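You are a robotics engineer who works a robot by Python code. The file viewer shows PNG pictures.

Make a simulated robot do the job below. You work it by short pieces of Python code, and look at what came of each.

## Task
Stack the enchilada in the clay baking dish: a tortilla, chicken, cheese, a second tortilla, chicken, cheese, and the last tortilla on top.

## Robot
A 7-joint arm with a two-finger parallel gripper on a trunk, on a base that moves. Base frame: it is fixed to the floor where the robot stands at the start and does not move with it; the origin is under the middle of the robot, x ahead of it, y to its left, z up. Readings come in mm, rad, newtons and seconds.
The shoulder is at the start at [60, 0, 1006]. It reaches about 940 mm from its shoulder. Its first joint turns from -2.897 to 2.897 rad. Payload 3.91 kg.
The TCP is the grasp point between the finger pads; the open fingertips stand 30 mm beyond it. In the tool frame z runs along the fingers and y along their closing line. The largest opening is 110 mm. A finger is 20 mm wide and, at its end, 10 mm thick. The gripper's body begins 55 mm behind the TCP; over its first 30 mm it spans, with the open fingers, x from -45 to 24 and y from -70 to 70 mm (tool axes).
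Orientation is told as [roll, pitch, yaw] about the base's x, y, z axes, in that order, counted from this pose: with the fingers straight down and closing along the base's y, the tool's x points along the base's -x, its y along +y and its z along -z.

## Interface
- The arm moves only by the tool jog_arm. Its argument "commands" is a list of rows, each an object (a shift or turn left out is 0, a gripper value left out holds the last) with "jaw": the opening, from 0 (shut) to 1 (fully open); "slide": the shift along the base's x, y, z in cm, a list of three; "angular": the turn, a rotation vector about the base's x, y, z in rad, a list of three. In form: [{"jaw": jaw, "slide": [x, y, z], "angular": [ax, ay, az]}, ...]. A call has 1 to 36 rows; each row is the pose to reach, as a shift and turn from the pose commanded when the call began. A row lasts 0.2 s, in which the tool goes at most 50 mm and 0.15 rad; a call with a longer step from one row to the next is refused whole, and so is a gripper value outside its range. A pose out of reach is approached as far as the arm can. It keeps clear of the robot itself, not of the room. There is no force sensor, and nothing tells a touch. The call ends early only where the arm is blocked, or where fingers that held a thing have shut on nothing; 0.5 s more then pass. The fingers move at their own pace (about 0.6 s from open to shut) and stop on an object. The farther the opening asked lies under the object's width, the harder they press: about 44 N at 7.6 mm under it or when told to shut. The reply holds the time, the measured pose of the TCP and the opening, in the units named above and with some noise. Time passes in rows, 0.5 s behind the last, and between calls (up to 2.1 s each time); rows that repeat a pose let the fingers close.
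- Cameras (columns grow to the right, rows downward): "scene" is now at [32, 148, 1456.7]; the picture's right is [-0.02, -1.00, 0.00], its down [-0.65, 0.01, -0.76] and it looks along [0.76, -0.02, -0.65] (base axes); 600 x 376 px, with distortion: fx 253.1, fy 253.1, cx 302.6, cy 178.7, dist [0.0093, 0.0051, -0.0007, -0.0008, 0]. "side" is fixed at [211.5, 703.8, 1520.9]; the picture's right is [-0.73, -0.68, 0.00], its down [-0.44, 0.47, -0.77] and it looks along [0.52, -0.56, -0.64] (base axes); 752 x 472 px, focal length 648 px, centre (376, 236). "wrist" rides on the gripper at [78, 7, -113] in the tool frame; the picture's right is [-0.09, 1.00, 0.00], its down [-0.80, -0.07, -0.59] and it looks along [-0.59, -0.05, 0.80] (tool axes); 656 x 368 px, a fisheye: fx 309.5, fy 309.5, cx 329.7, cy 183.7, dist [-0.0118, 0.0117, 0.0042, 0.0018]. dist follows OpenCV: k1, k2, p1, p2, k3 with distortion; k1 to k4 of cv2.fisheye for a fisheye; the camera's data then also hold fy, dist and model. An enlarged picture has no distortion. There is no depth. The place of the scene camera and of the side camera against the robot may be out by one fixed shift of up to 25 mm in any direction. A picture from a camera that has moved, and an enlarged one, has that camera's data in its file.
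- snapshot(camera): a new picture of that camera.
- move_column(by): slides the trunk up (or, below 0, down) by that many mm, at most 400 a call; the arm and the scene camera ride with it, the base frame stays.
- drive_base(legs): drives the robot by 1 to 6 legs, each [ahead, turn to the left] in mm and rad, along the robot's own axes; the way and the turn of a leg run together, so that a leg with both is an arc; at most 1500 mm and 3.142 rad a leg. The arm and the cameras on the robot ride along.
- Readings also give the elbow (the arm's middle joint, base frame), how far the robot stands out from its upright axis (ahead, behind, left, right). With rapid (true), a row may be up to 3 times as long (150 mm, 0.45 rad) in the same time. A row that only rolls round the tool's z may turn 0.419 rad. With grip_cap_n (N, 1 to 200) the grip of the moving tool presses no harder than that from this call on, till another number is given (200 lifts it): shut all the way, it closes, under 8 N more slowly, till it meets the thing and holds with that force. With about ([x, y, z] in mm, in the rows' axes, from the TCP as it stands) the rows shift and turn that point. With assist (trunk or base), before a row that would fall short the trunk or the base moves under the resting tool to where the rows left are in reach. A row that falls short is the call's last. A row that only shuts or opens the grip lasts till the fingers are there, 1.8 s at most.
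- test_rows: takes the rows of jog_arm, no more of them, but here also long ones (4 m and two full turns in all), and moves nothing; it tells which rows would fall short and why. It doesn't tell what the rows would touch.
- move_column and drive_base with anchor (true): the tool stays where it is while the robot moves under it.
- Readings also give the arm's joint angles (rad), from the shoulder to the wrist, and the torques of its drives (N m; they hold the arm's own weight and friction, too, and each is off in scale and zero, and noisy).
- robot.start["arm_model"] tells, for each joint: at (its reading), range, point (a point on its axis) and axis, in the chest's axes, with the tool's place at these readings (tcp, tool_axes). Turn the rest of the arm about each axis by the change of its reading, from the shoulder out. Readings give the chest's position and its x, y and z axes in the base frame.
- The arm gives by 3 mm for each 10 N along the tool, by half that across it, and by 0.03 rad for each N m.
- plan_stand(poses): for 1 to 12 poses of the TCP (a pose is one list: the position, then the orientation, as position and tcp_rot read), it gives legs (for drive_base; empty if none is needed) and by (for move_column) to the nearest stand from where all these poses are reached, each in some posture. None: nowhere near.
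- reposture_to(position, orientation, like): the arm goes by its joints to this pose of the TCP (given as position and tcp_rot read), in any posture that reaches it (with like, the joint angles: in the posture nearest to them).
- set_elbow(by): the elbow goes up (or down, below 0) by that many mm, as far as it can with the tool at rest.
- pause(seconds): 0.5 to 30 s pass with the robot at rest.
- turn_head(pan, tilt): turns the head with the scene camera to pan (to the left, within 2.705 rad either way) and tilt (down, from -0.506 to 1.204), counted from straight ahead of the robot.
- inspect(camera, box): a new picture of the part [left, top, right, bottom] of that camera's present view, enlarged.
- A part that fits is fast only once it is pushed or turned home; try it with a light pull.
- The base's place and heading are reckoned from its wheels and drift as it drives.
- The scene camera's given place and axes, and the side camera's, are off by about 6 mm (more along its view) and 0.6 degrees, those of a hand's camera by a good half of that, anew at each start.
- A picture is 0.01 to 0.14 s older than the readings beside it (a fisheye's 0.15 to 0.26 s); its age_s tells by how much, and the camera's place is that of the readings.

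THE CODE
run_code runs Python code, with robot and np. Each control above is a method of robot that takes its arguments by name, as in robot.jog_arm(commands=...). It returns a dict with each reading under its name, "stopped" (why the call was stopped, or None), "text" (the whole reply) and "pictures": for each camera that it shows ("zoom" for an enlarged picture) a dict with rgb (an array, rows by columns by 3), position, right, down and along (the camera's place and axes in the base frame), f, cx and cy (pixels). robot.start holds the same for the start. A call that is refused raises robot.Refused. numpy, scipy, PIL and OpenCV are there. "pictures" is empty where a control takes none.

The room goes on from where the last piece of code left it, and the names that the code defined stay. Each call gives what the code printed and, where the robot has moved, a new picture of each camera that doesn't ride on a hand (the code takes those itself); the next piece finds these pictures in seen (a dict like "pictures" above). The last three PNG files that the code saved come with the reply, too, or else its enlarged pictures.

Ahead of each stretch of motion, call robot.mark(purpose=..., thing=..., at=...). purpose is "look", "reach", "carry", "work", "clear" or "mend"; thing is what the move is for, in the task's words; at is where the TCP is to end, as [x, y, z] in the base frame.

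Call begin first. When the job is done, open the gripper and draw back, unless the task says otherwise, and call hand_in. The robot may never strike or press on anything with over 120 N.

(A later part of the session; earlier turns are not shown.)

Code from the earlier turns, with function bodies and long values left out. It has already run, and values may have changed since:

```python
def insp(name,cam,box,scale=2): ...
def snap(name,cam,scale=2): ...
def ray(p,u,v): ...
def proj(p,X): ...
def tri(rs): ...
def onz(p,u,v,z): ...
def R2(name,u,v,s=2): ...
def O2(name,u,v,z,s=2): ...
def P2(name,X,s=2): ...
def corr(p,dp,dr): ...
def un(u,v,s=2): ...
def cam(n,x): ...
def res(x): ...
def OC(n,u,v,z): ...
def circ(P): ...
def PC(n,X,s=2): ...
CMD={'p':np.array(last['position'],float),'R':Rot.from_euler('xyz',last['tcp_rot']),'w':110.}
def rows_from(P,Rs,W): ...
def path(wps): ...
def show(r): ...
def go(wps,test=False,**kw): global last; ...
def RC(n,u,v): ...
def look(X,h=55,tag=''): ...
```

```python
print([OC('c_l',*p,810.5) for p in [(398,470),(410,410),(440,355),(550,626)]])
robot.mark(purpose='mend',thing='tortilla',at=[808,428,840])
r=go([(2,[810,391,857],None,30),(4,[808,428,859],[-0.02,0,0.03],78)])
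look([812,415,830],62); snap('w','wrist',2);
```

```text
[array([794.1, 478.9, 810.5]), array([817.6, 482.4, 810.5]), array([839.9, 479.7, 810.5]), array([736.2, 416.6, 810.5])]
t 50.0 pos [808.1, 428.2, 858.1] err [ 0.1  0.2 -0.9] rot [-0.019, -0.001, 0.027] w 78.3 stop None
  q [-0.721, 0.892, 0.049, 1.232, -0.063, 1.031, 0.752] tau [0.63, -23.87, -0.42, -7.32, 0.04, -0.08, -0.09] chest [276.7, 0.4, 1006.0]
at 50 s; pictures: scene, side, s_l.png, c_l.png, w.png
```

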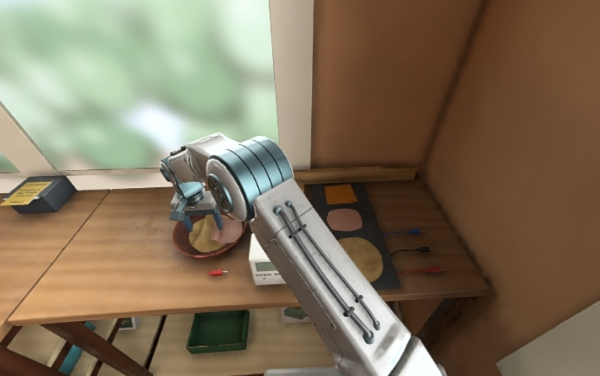

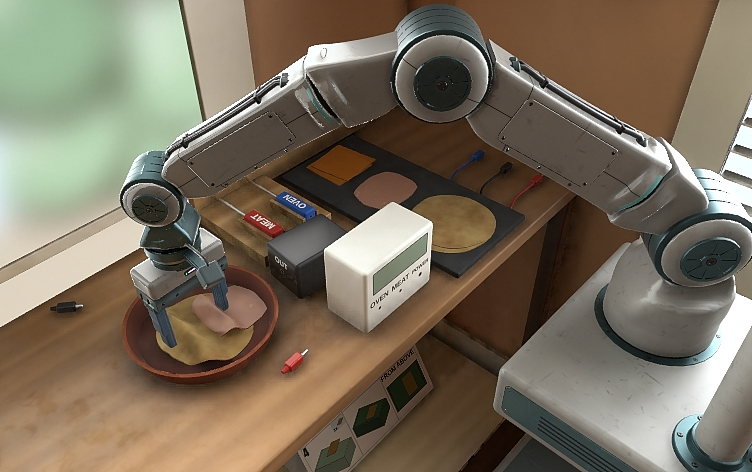

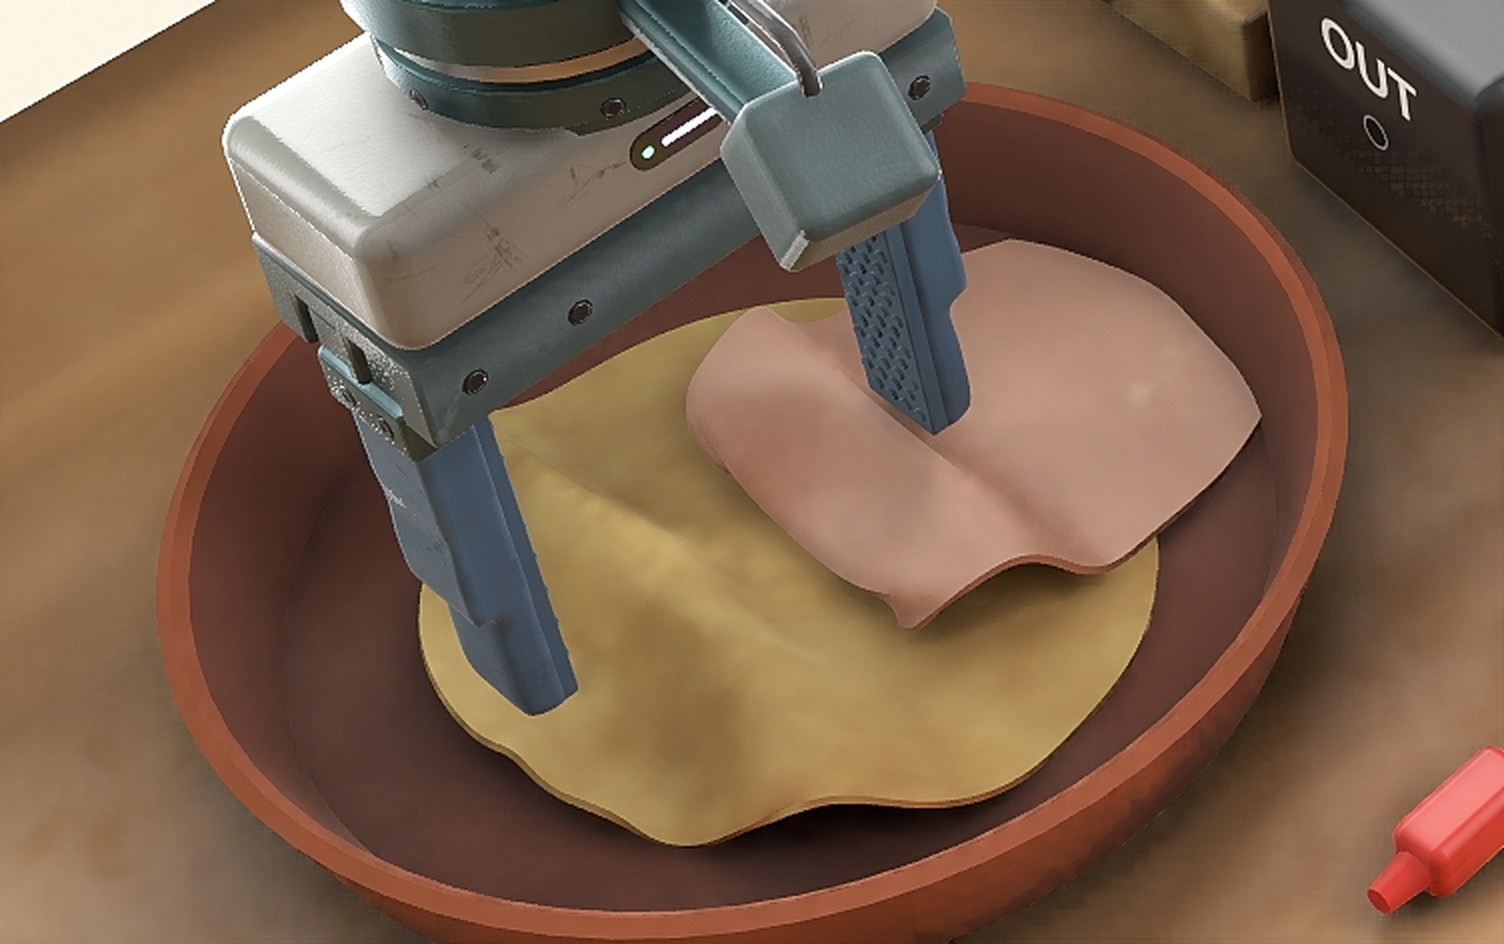

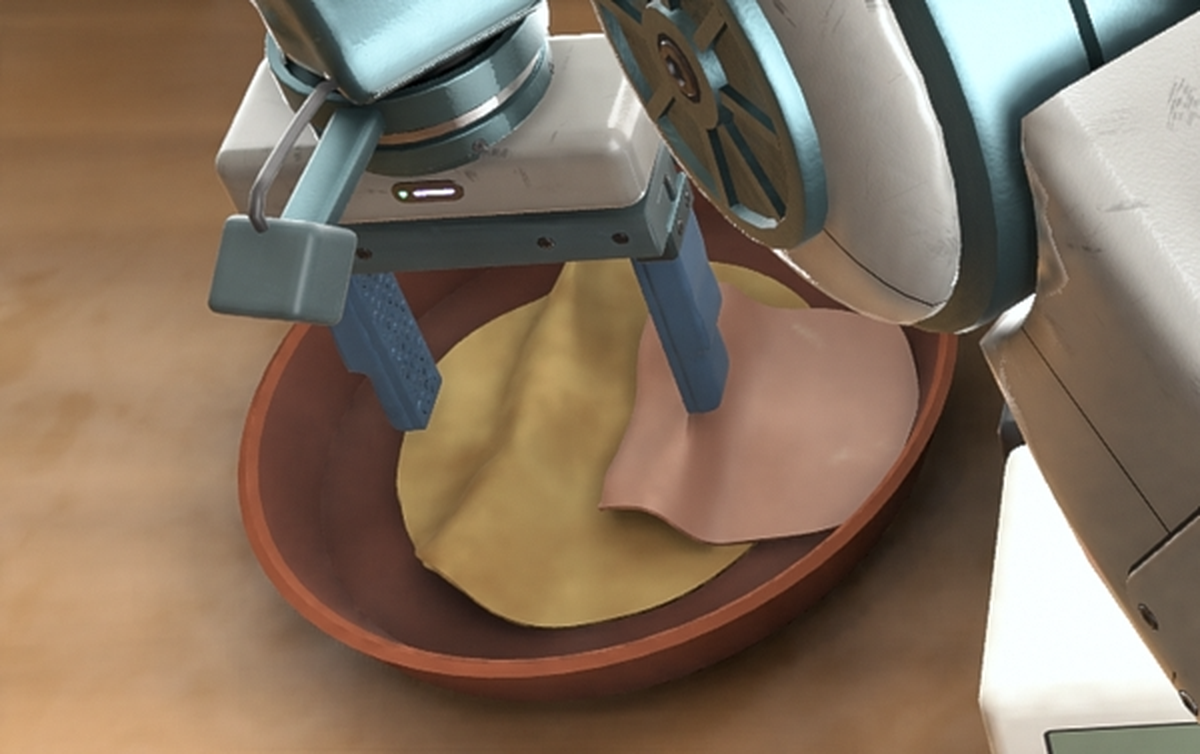

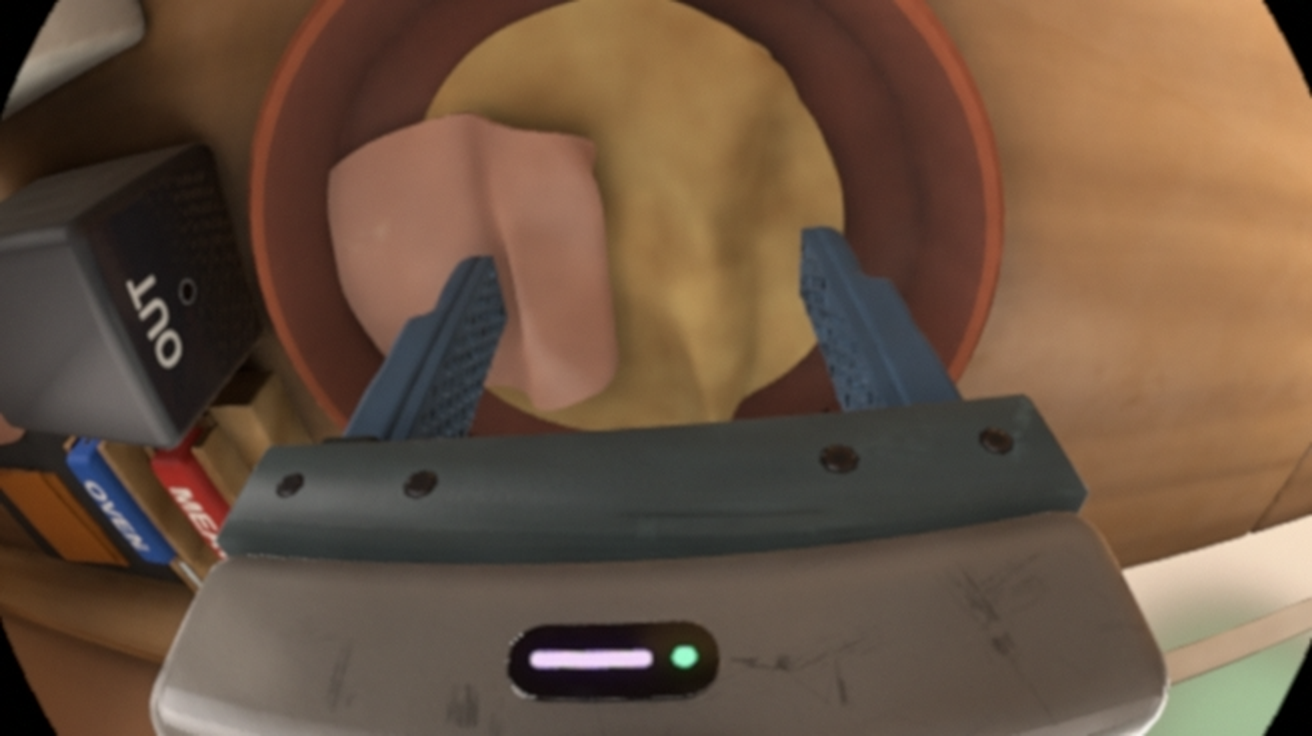

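```python
robot.mark(purpose='mend',thing='tortilla',at=[810,424,839])
r=go([(2,[810,421,848],[-0.016,0,0.03],94),(2,[810,420,838.0],None,94)],grip_cap_n=15)
r=go([(1,[810,421.5,838.0],None,98),(1,[810,423,838.0],None,102),(1,[810,424.5,838.0],None,106)])
look([812,415,830],62); snap('w','wrist',2);
```

```text
t 51.0 pos [809.2, 418.9, 840.7] err [-0.8 -1.1  2.7] rot [-0.018, -0.004, 0.031] w 94.2 stop None
  q [-0.709, 0.908, 0.047, 1.26, -0.063, 0.983, 0.74] tau [0.93, -21.22, -0.7, -5.7, -0.09, 0.09, -0.12] chest [276.5, 0.2, 1006.1]
t 51.8 pos [810.2, 422.7, 840.3] err [ 0.2 -1.8  2.3] rot [-0.016, -0.004, 0.03] w 105.9 stop None
  q [-0.714, 0.911, 0.047, 1.251, -0.063, 0.986, 0.745] tau [-0.9, -20.41, 0.02, -6.14, 0.18, -0.14, -0.02] chest [276.6, 0.1, 1006.0]
at 52 s; pictures: scene, side, s_l.png, c_l.png, w.png
```

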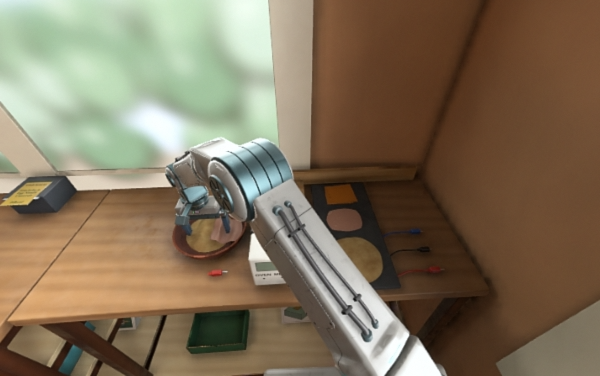

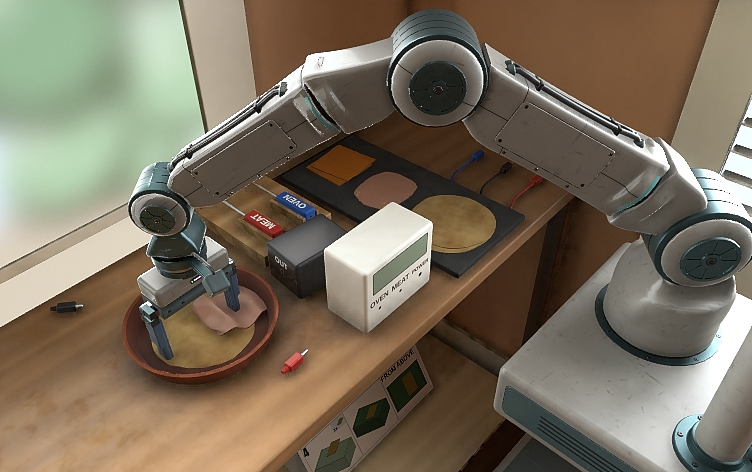

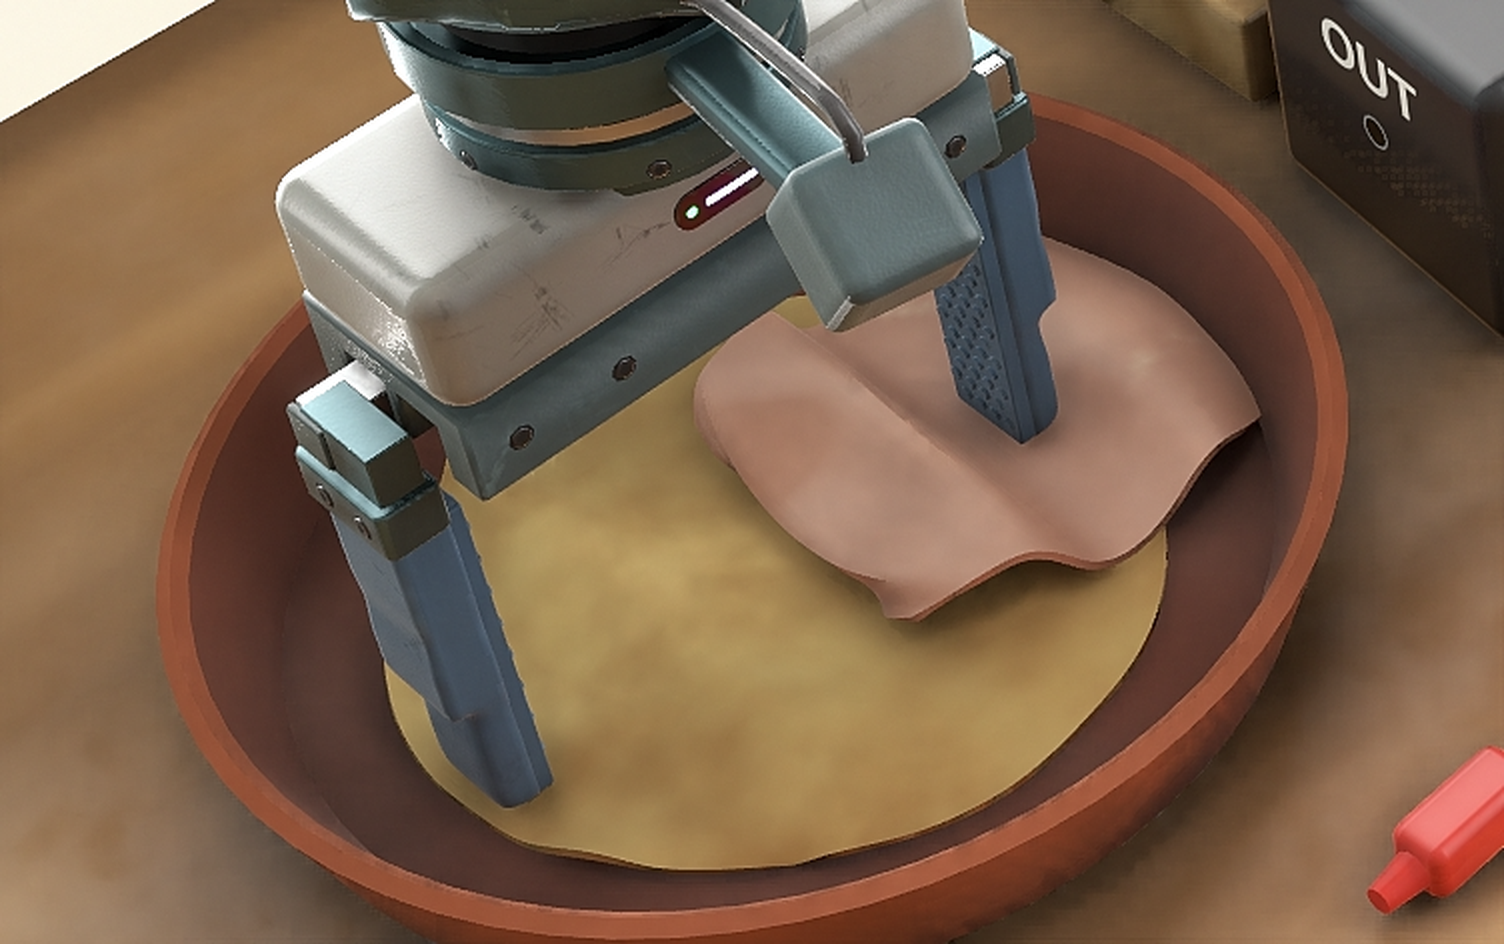

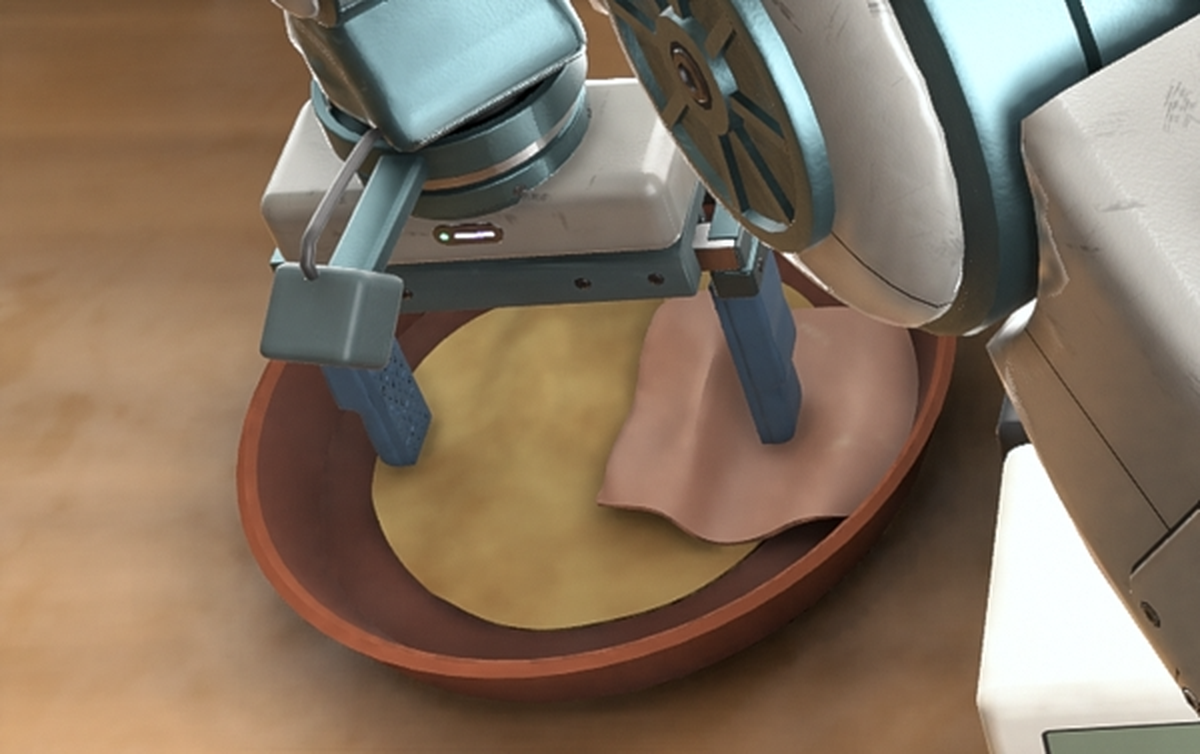

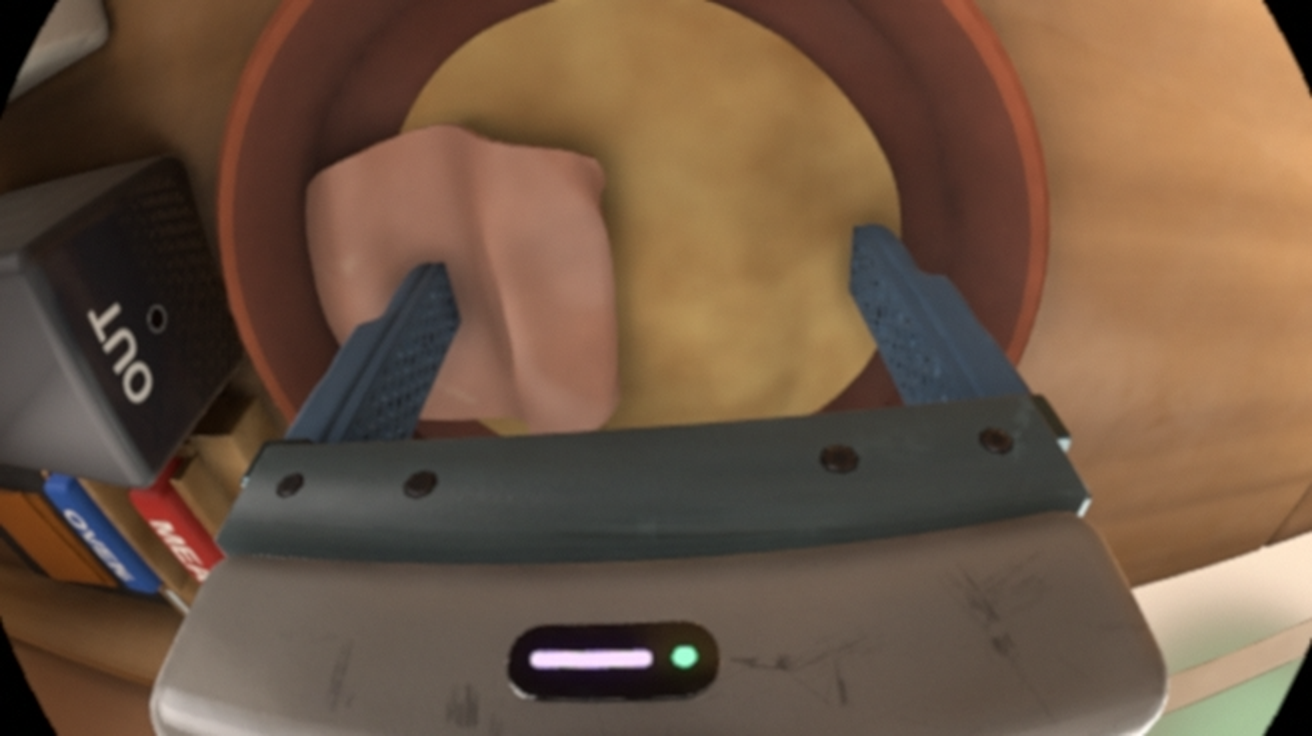

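```python
robot.mark(purpose='mend',thing='chicken',at=[810,370,842])
r=go([(2,[810,422,858],[0,0,0.03],102),(4,[810,386,860],[0.05,0,0.03],36),(1,[810,384,857],None,34),(3,[810,384,841.7],None,34)])
look([812,400,830],55); snap('w','wrist',2);
```

```text
t 54.3 pos [809.6, 384.1, 841.3] err [-0.4  0.1 -0.4] rot [0.049, 0.0, 0.028] w 73.1 stop None
  q [-0.623, 0.827, 0.079, 1.419, -0.024, 0.867, 0.66] tau [-0.15, -21.9, -0.51, -7.03, 0.04, -0.03, -0.02] chest [276.9, 0.3, 1006.0]
at 55 s; pictures: scene, side, s_l.png, c_l.png, w.png
```

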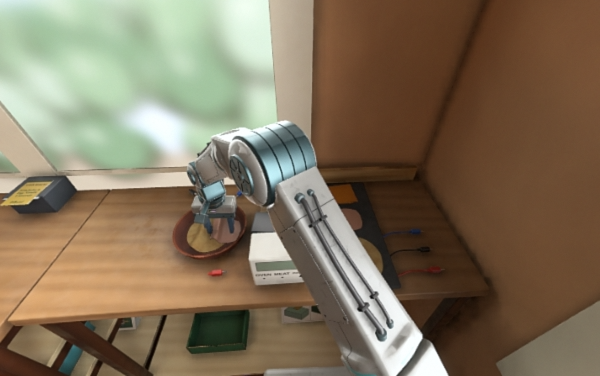

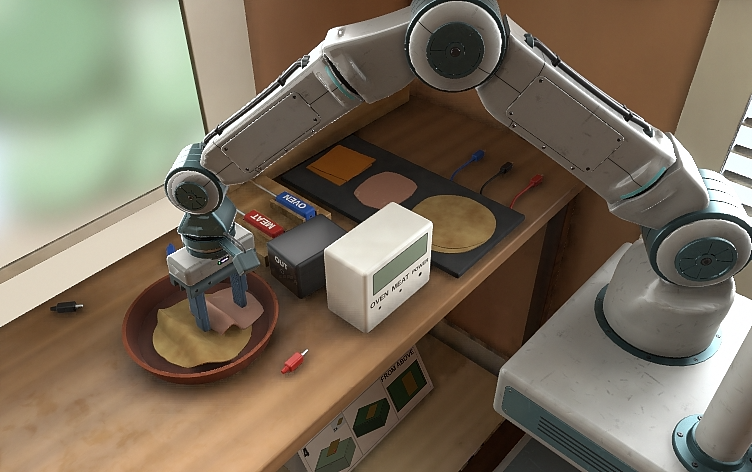

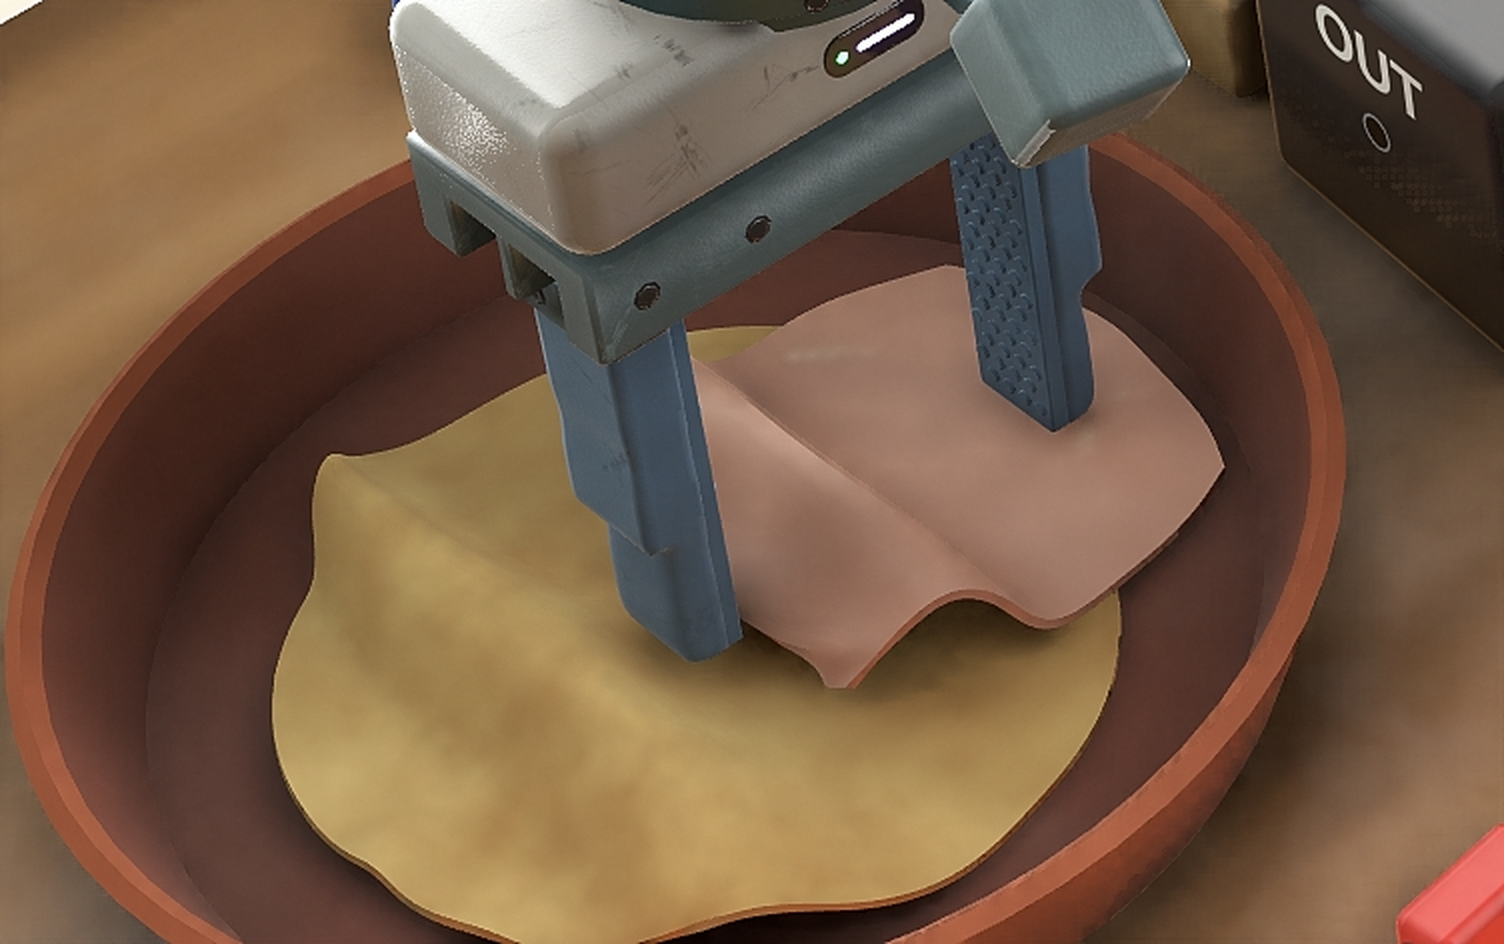

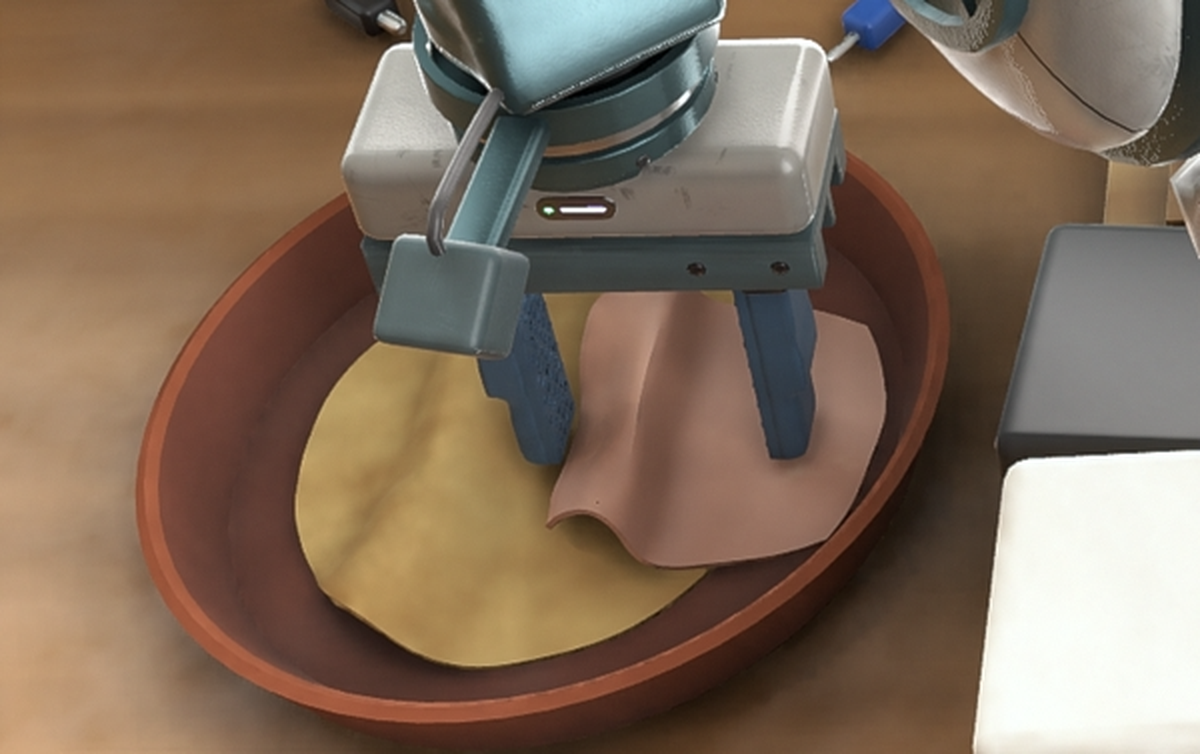

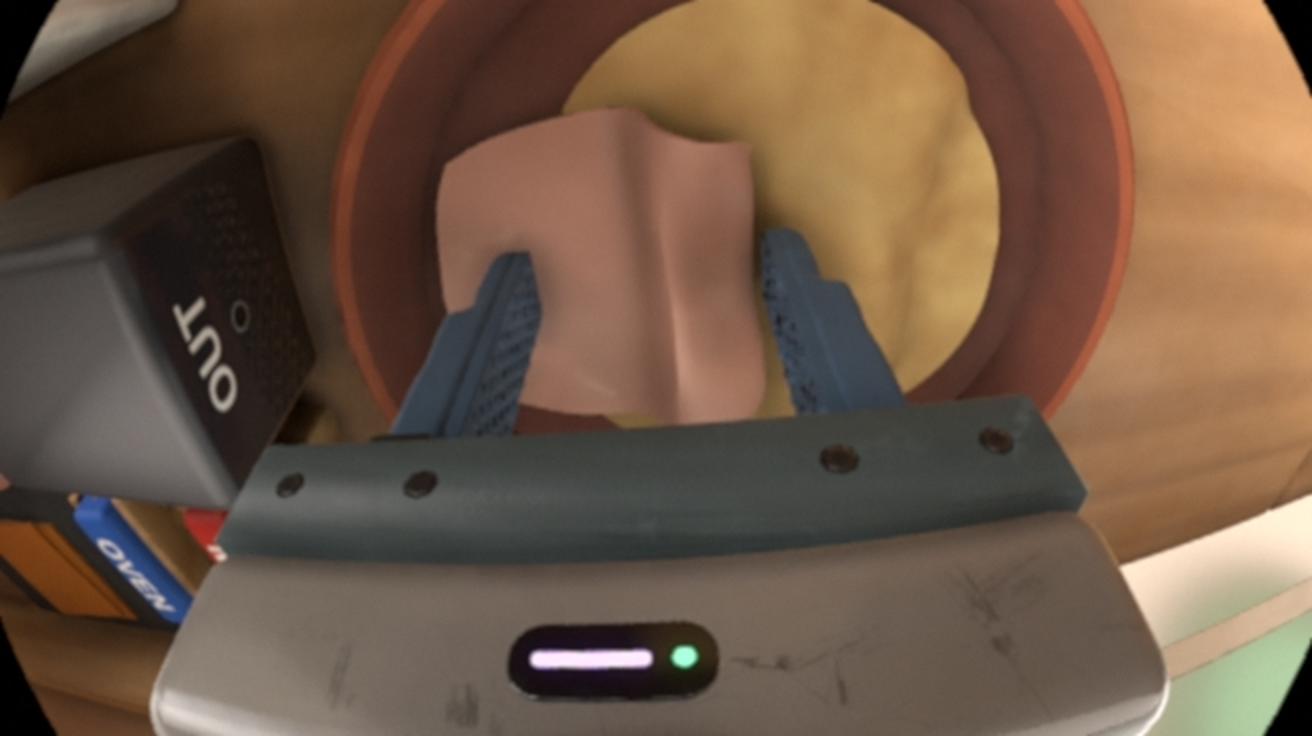

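```python
look([812,400,830],55); snap('w','wrist',2);
```

```text
at 55 s; pictures: s_l.png, c_l.png, w.png
```

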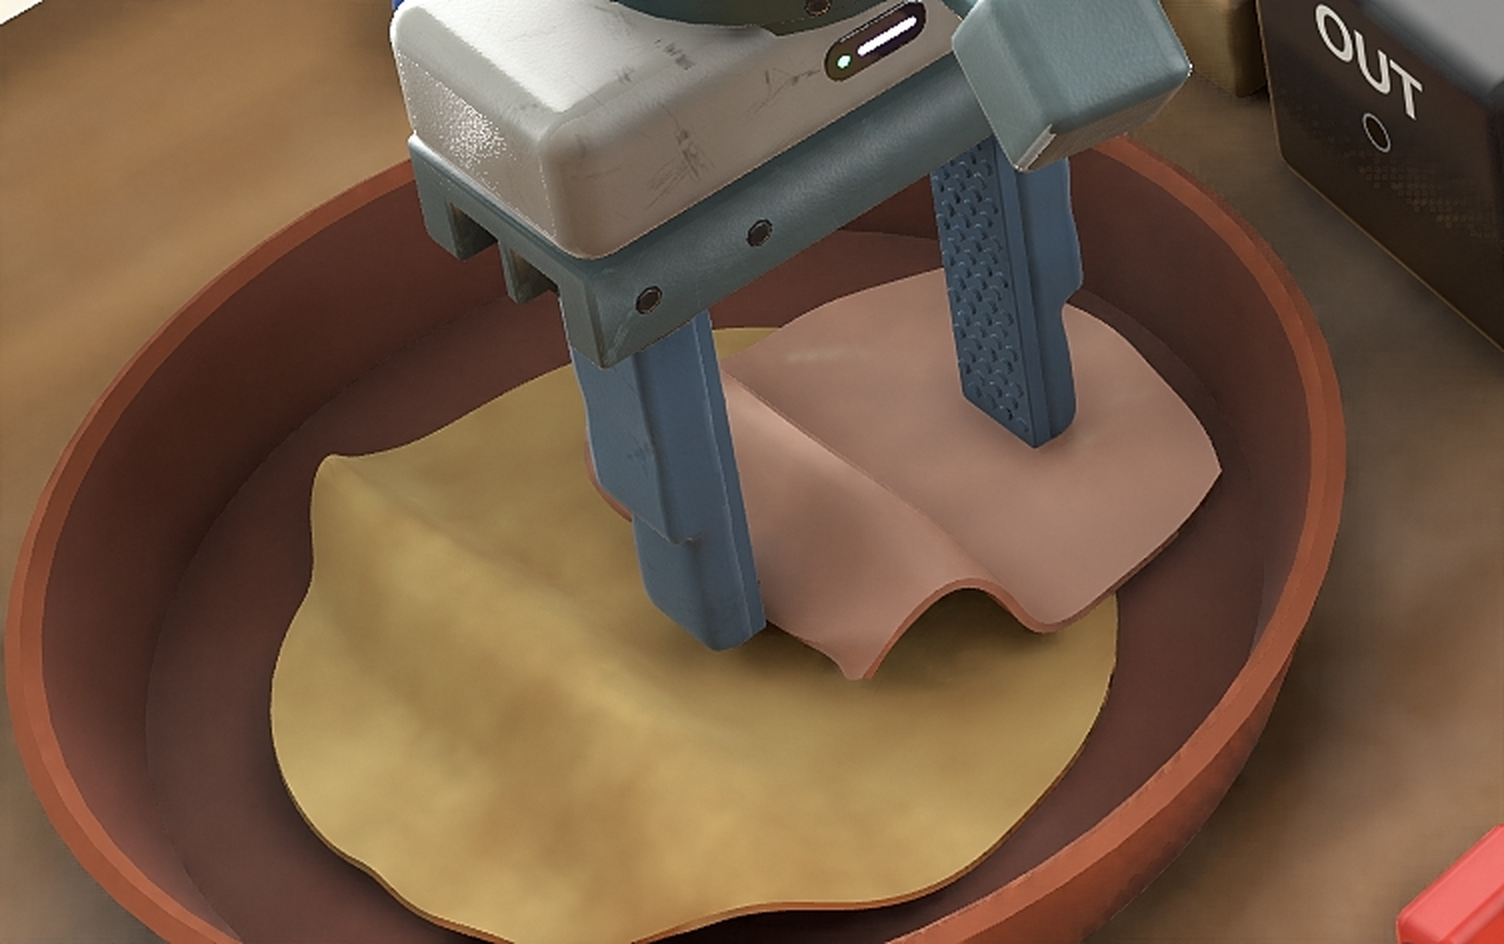

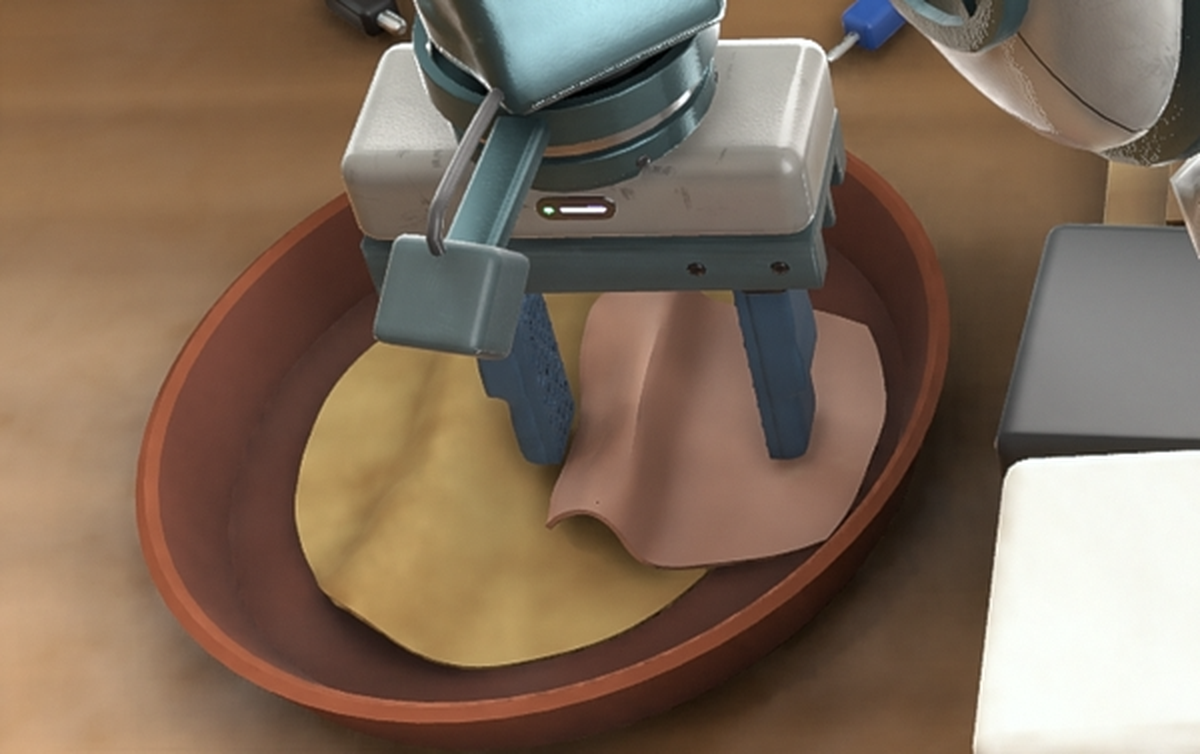

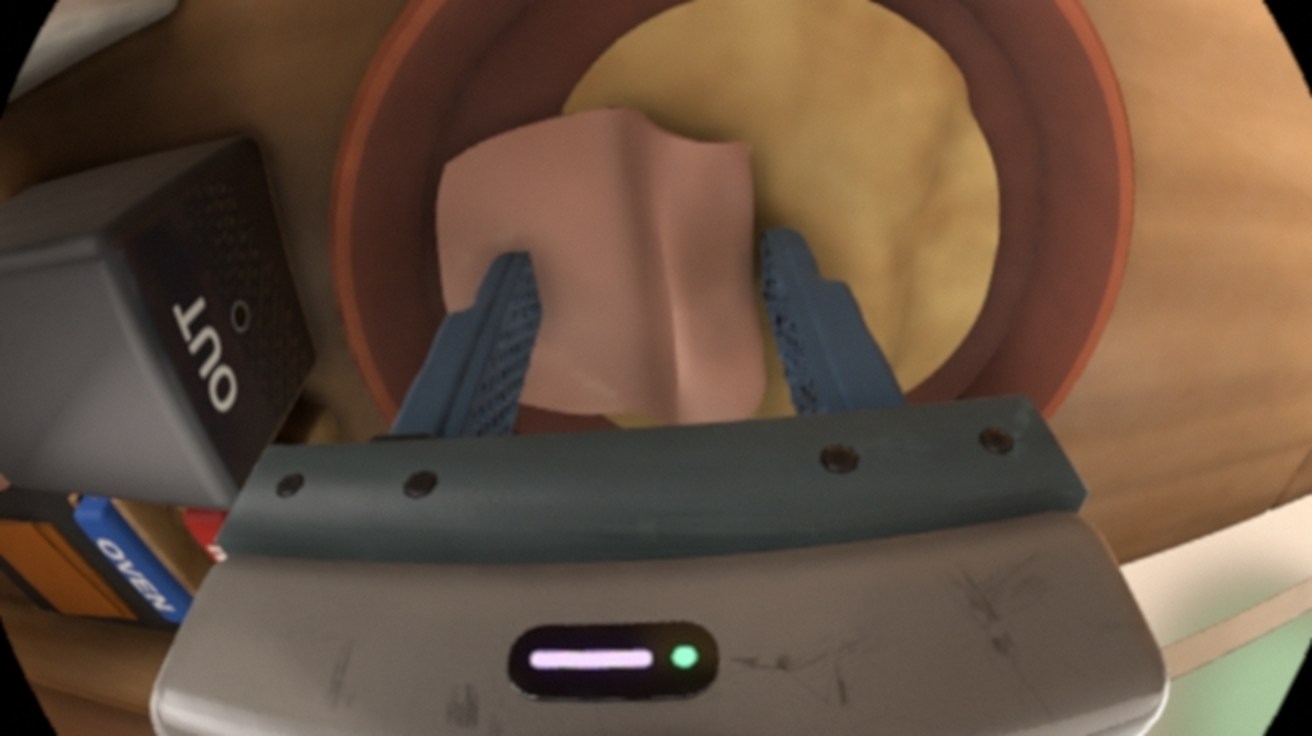

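```python
CMD['w']=57.
r=go([(1,[810,384,852],None,57),(2,[810,384,856],None,34),(3,[810,384,841.0],None,34)],grip_cap_n=200)
look([812,400,830],55); snap('w','wrist',2);
```

```text
t 57.2 pos [808.7, 382.5, 842.2] err [-1.3 -1.5  1.2] rot [0.047, -0.002, 0.028] w 34.2 stop None
  q [-0.628, 0.827, 0.077, 1.419, -0.028, 0.867, 0.663] tau [0.04, -21.06, -0.18, -6.08, 0.07, -0.13, -0.05] chest [276.8, 0.3, 1006.0]
at 57 s; pictures: scene, side, s_l.png, c_l.png, w.png
```

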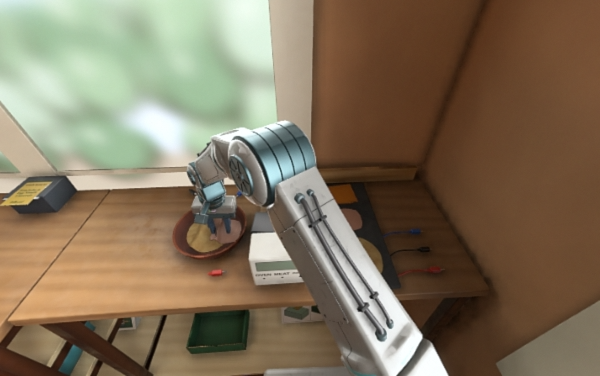

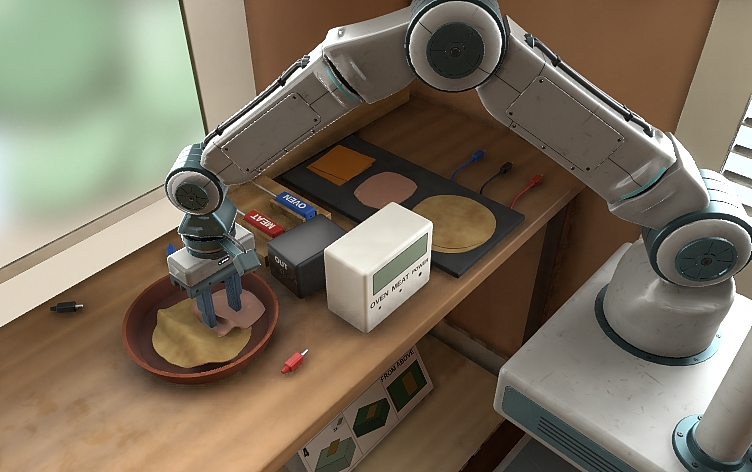

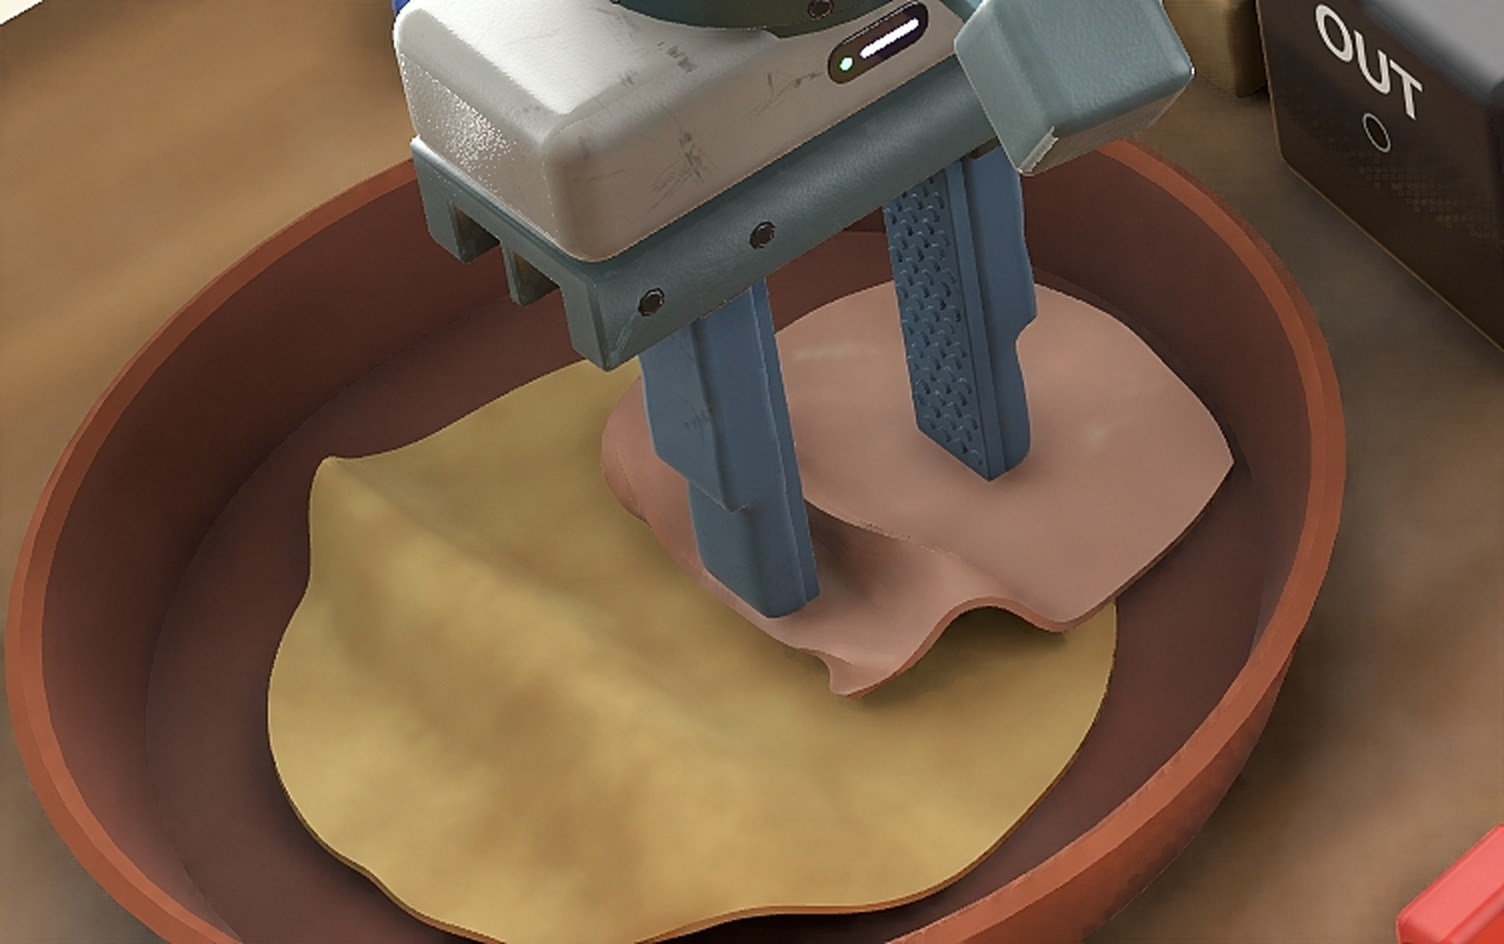

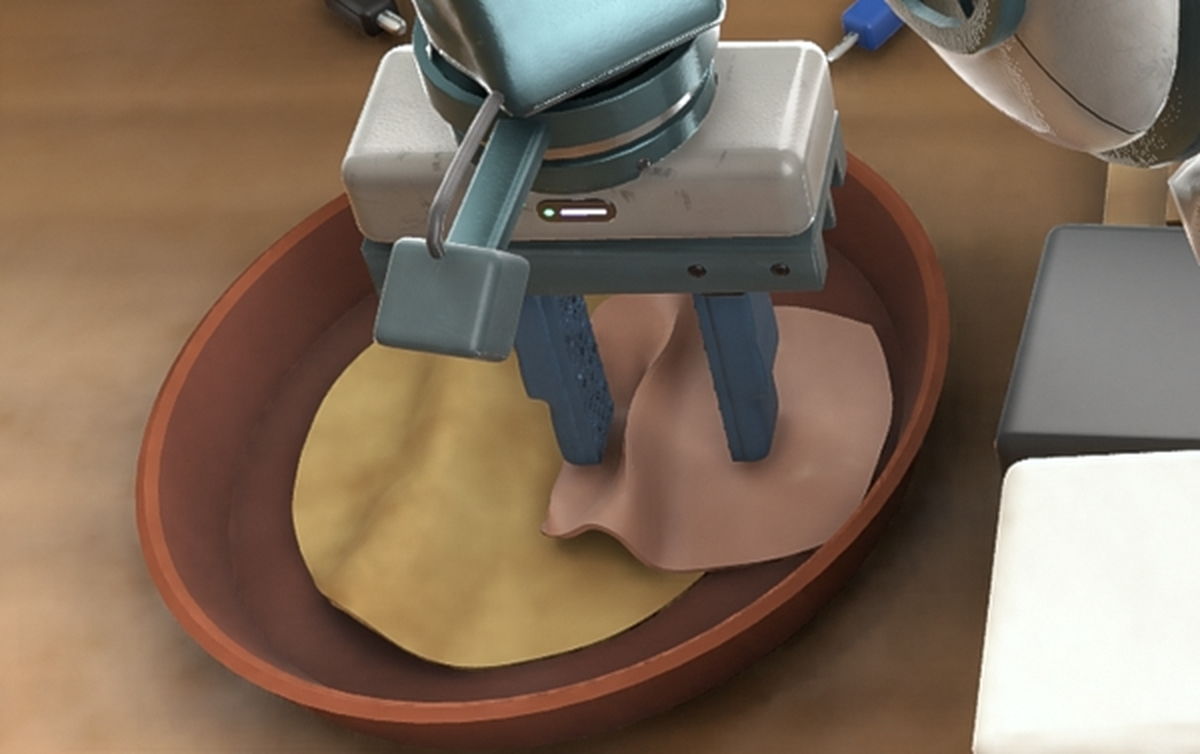

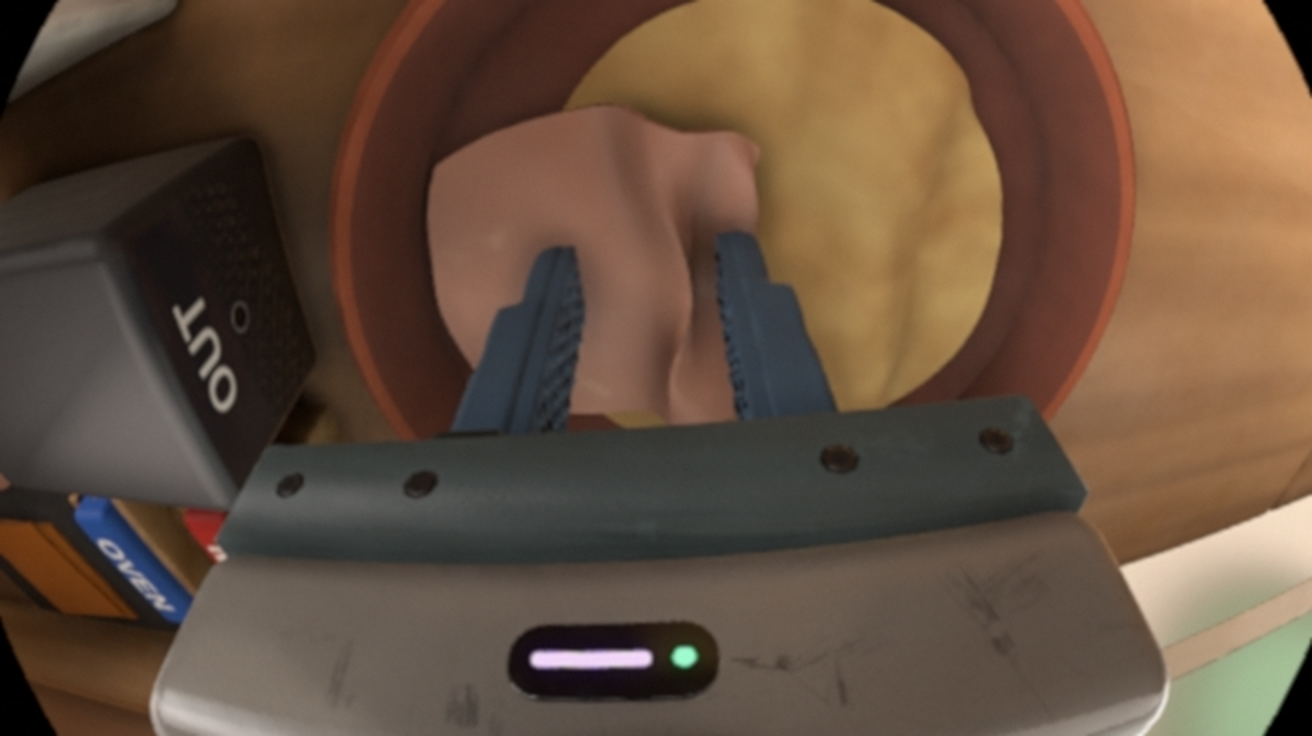

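```python
r=go([(3,[810.3,375,840.4],None,13)])
r=go([(1,None,None,0)],grip_cap_n=8)
snap('w','wrist',2)
robot.mark(purpose='mend',thing='chicken',at=[810,376,876])
r=go([(4,[810,376,876],None,None)])
look([812,400,830],55);
```

```text
t 58.3 pos [809.2, 375.1, 841.8] err [-1.1  0.1  1.4] rot [0.05, -0.002, 0.029] w 11.9 stop None
  q [-0.613, 0.813, 0.079, 1.449, -0.024, 0.848, 0.648] tau [1.19, -20.49, -0.95, -5.56, -0.14, 0.09, -0.11] chest [276.7, 0.3, 1006.0]
t 59.5 pos [808.5, 374.7, 841.9] err [-1.8 -0.3  1.5] rot [0.051, -0.002, 0.032] w 3.6 stop None
  q [-0.611, 0.813, 0.082, 1.449, -0.024, 0.85, 0.644] tau [0.46, -18.81, -0.44, -5.25, -0.03, 0.26, -0.07] chest [276.5, 0.3, 1006.0]
t 60.7 pos [808.8, 375.0, 875.3] err [-1.2 -1.  -0.7] rot [0.049, 0.004, 0.033] w 3.6 stop None
  q [-0.609, 0.766, 0.084, 1.426, -0.021, 0.923, 0.644] tau [0.03, -21.25, -0.12, -7.61, 0.1, 0.02, -0.03] chest [276.8, 0.3, 1006.0]
at 61 s; pictures: scene, side, w.png, s_l.png, c_l.png
```

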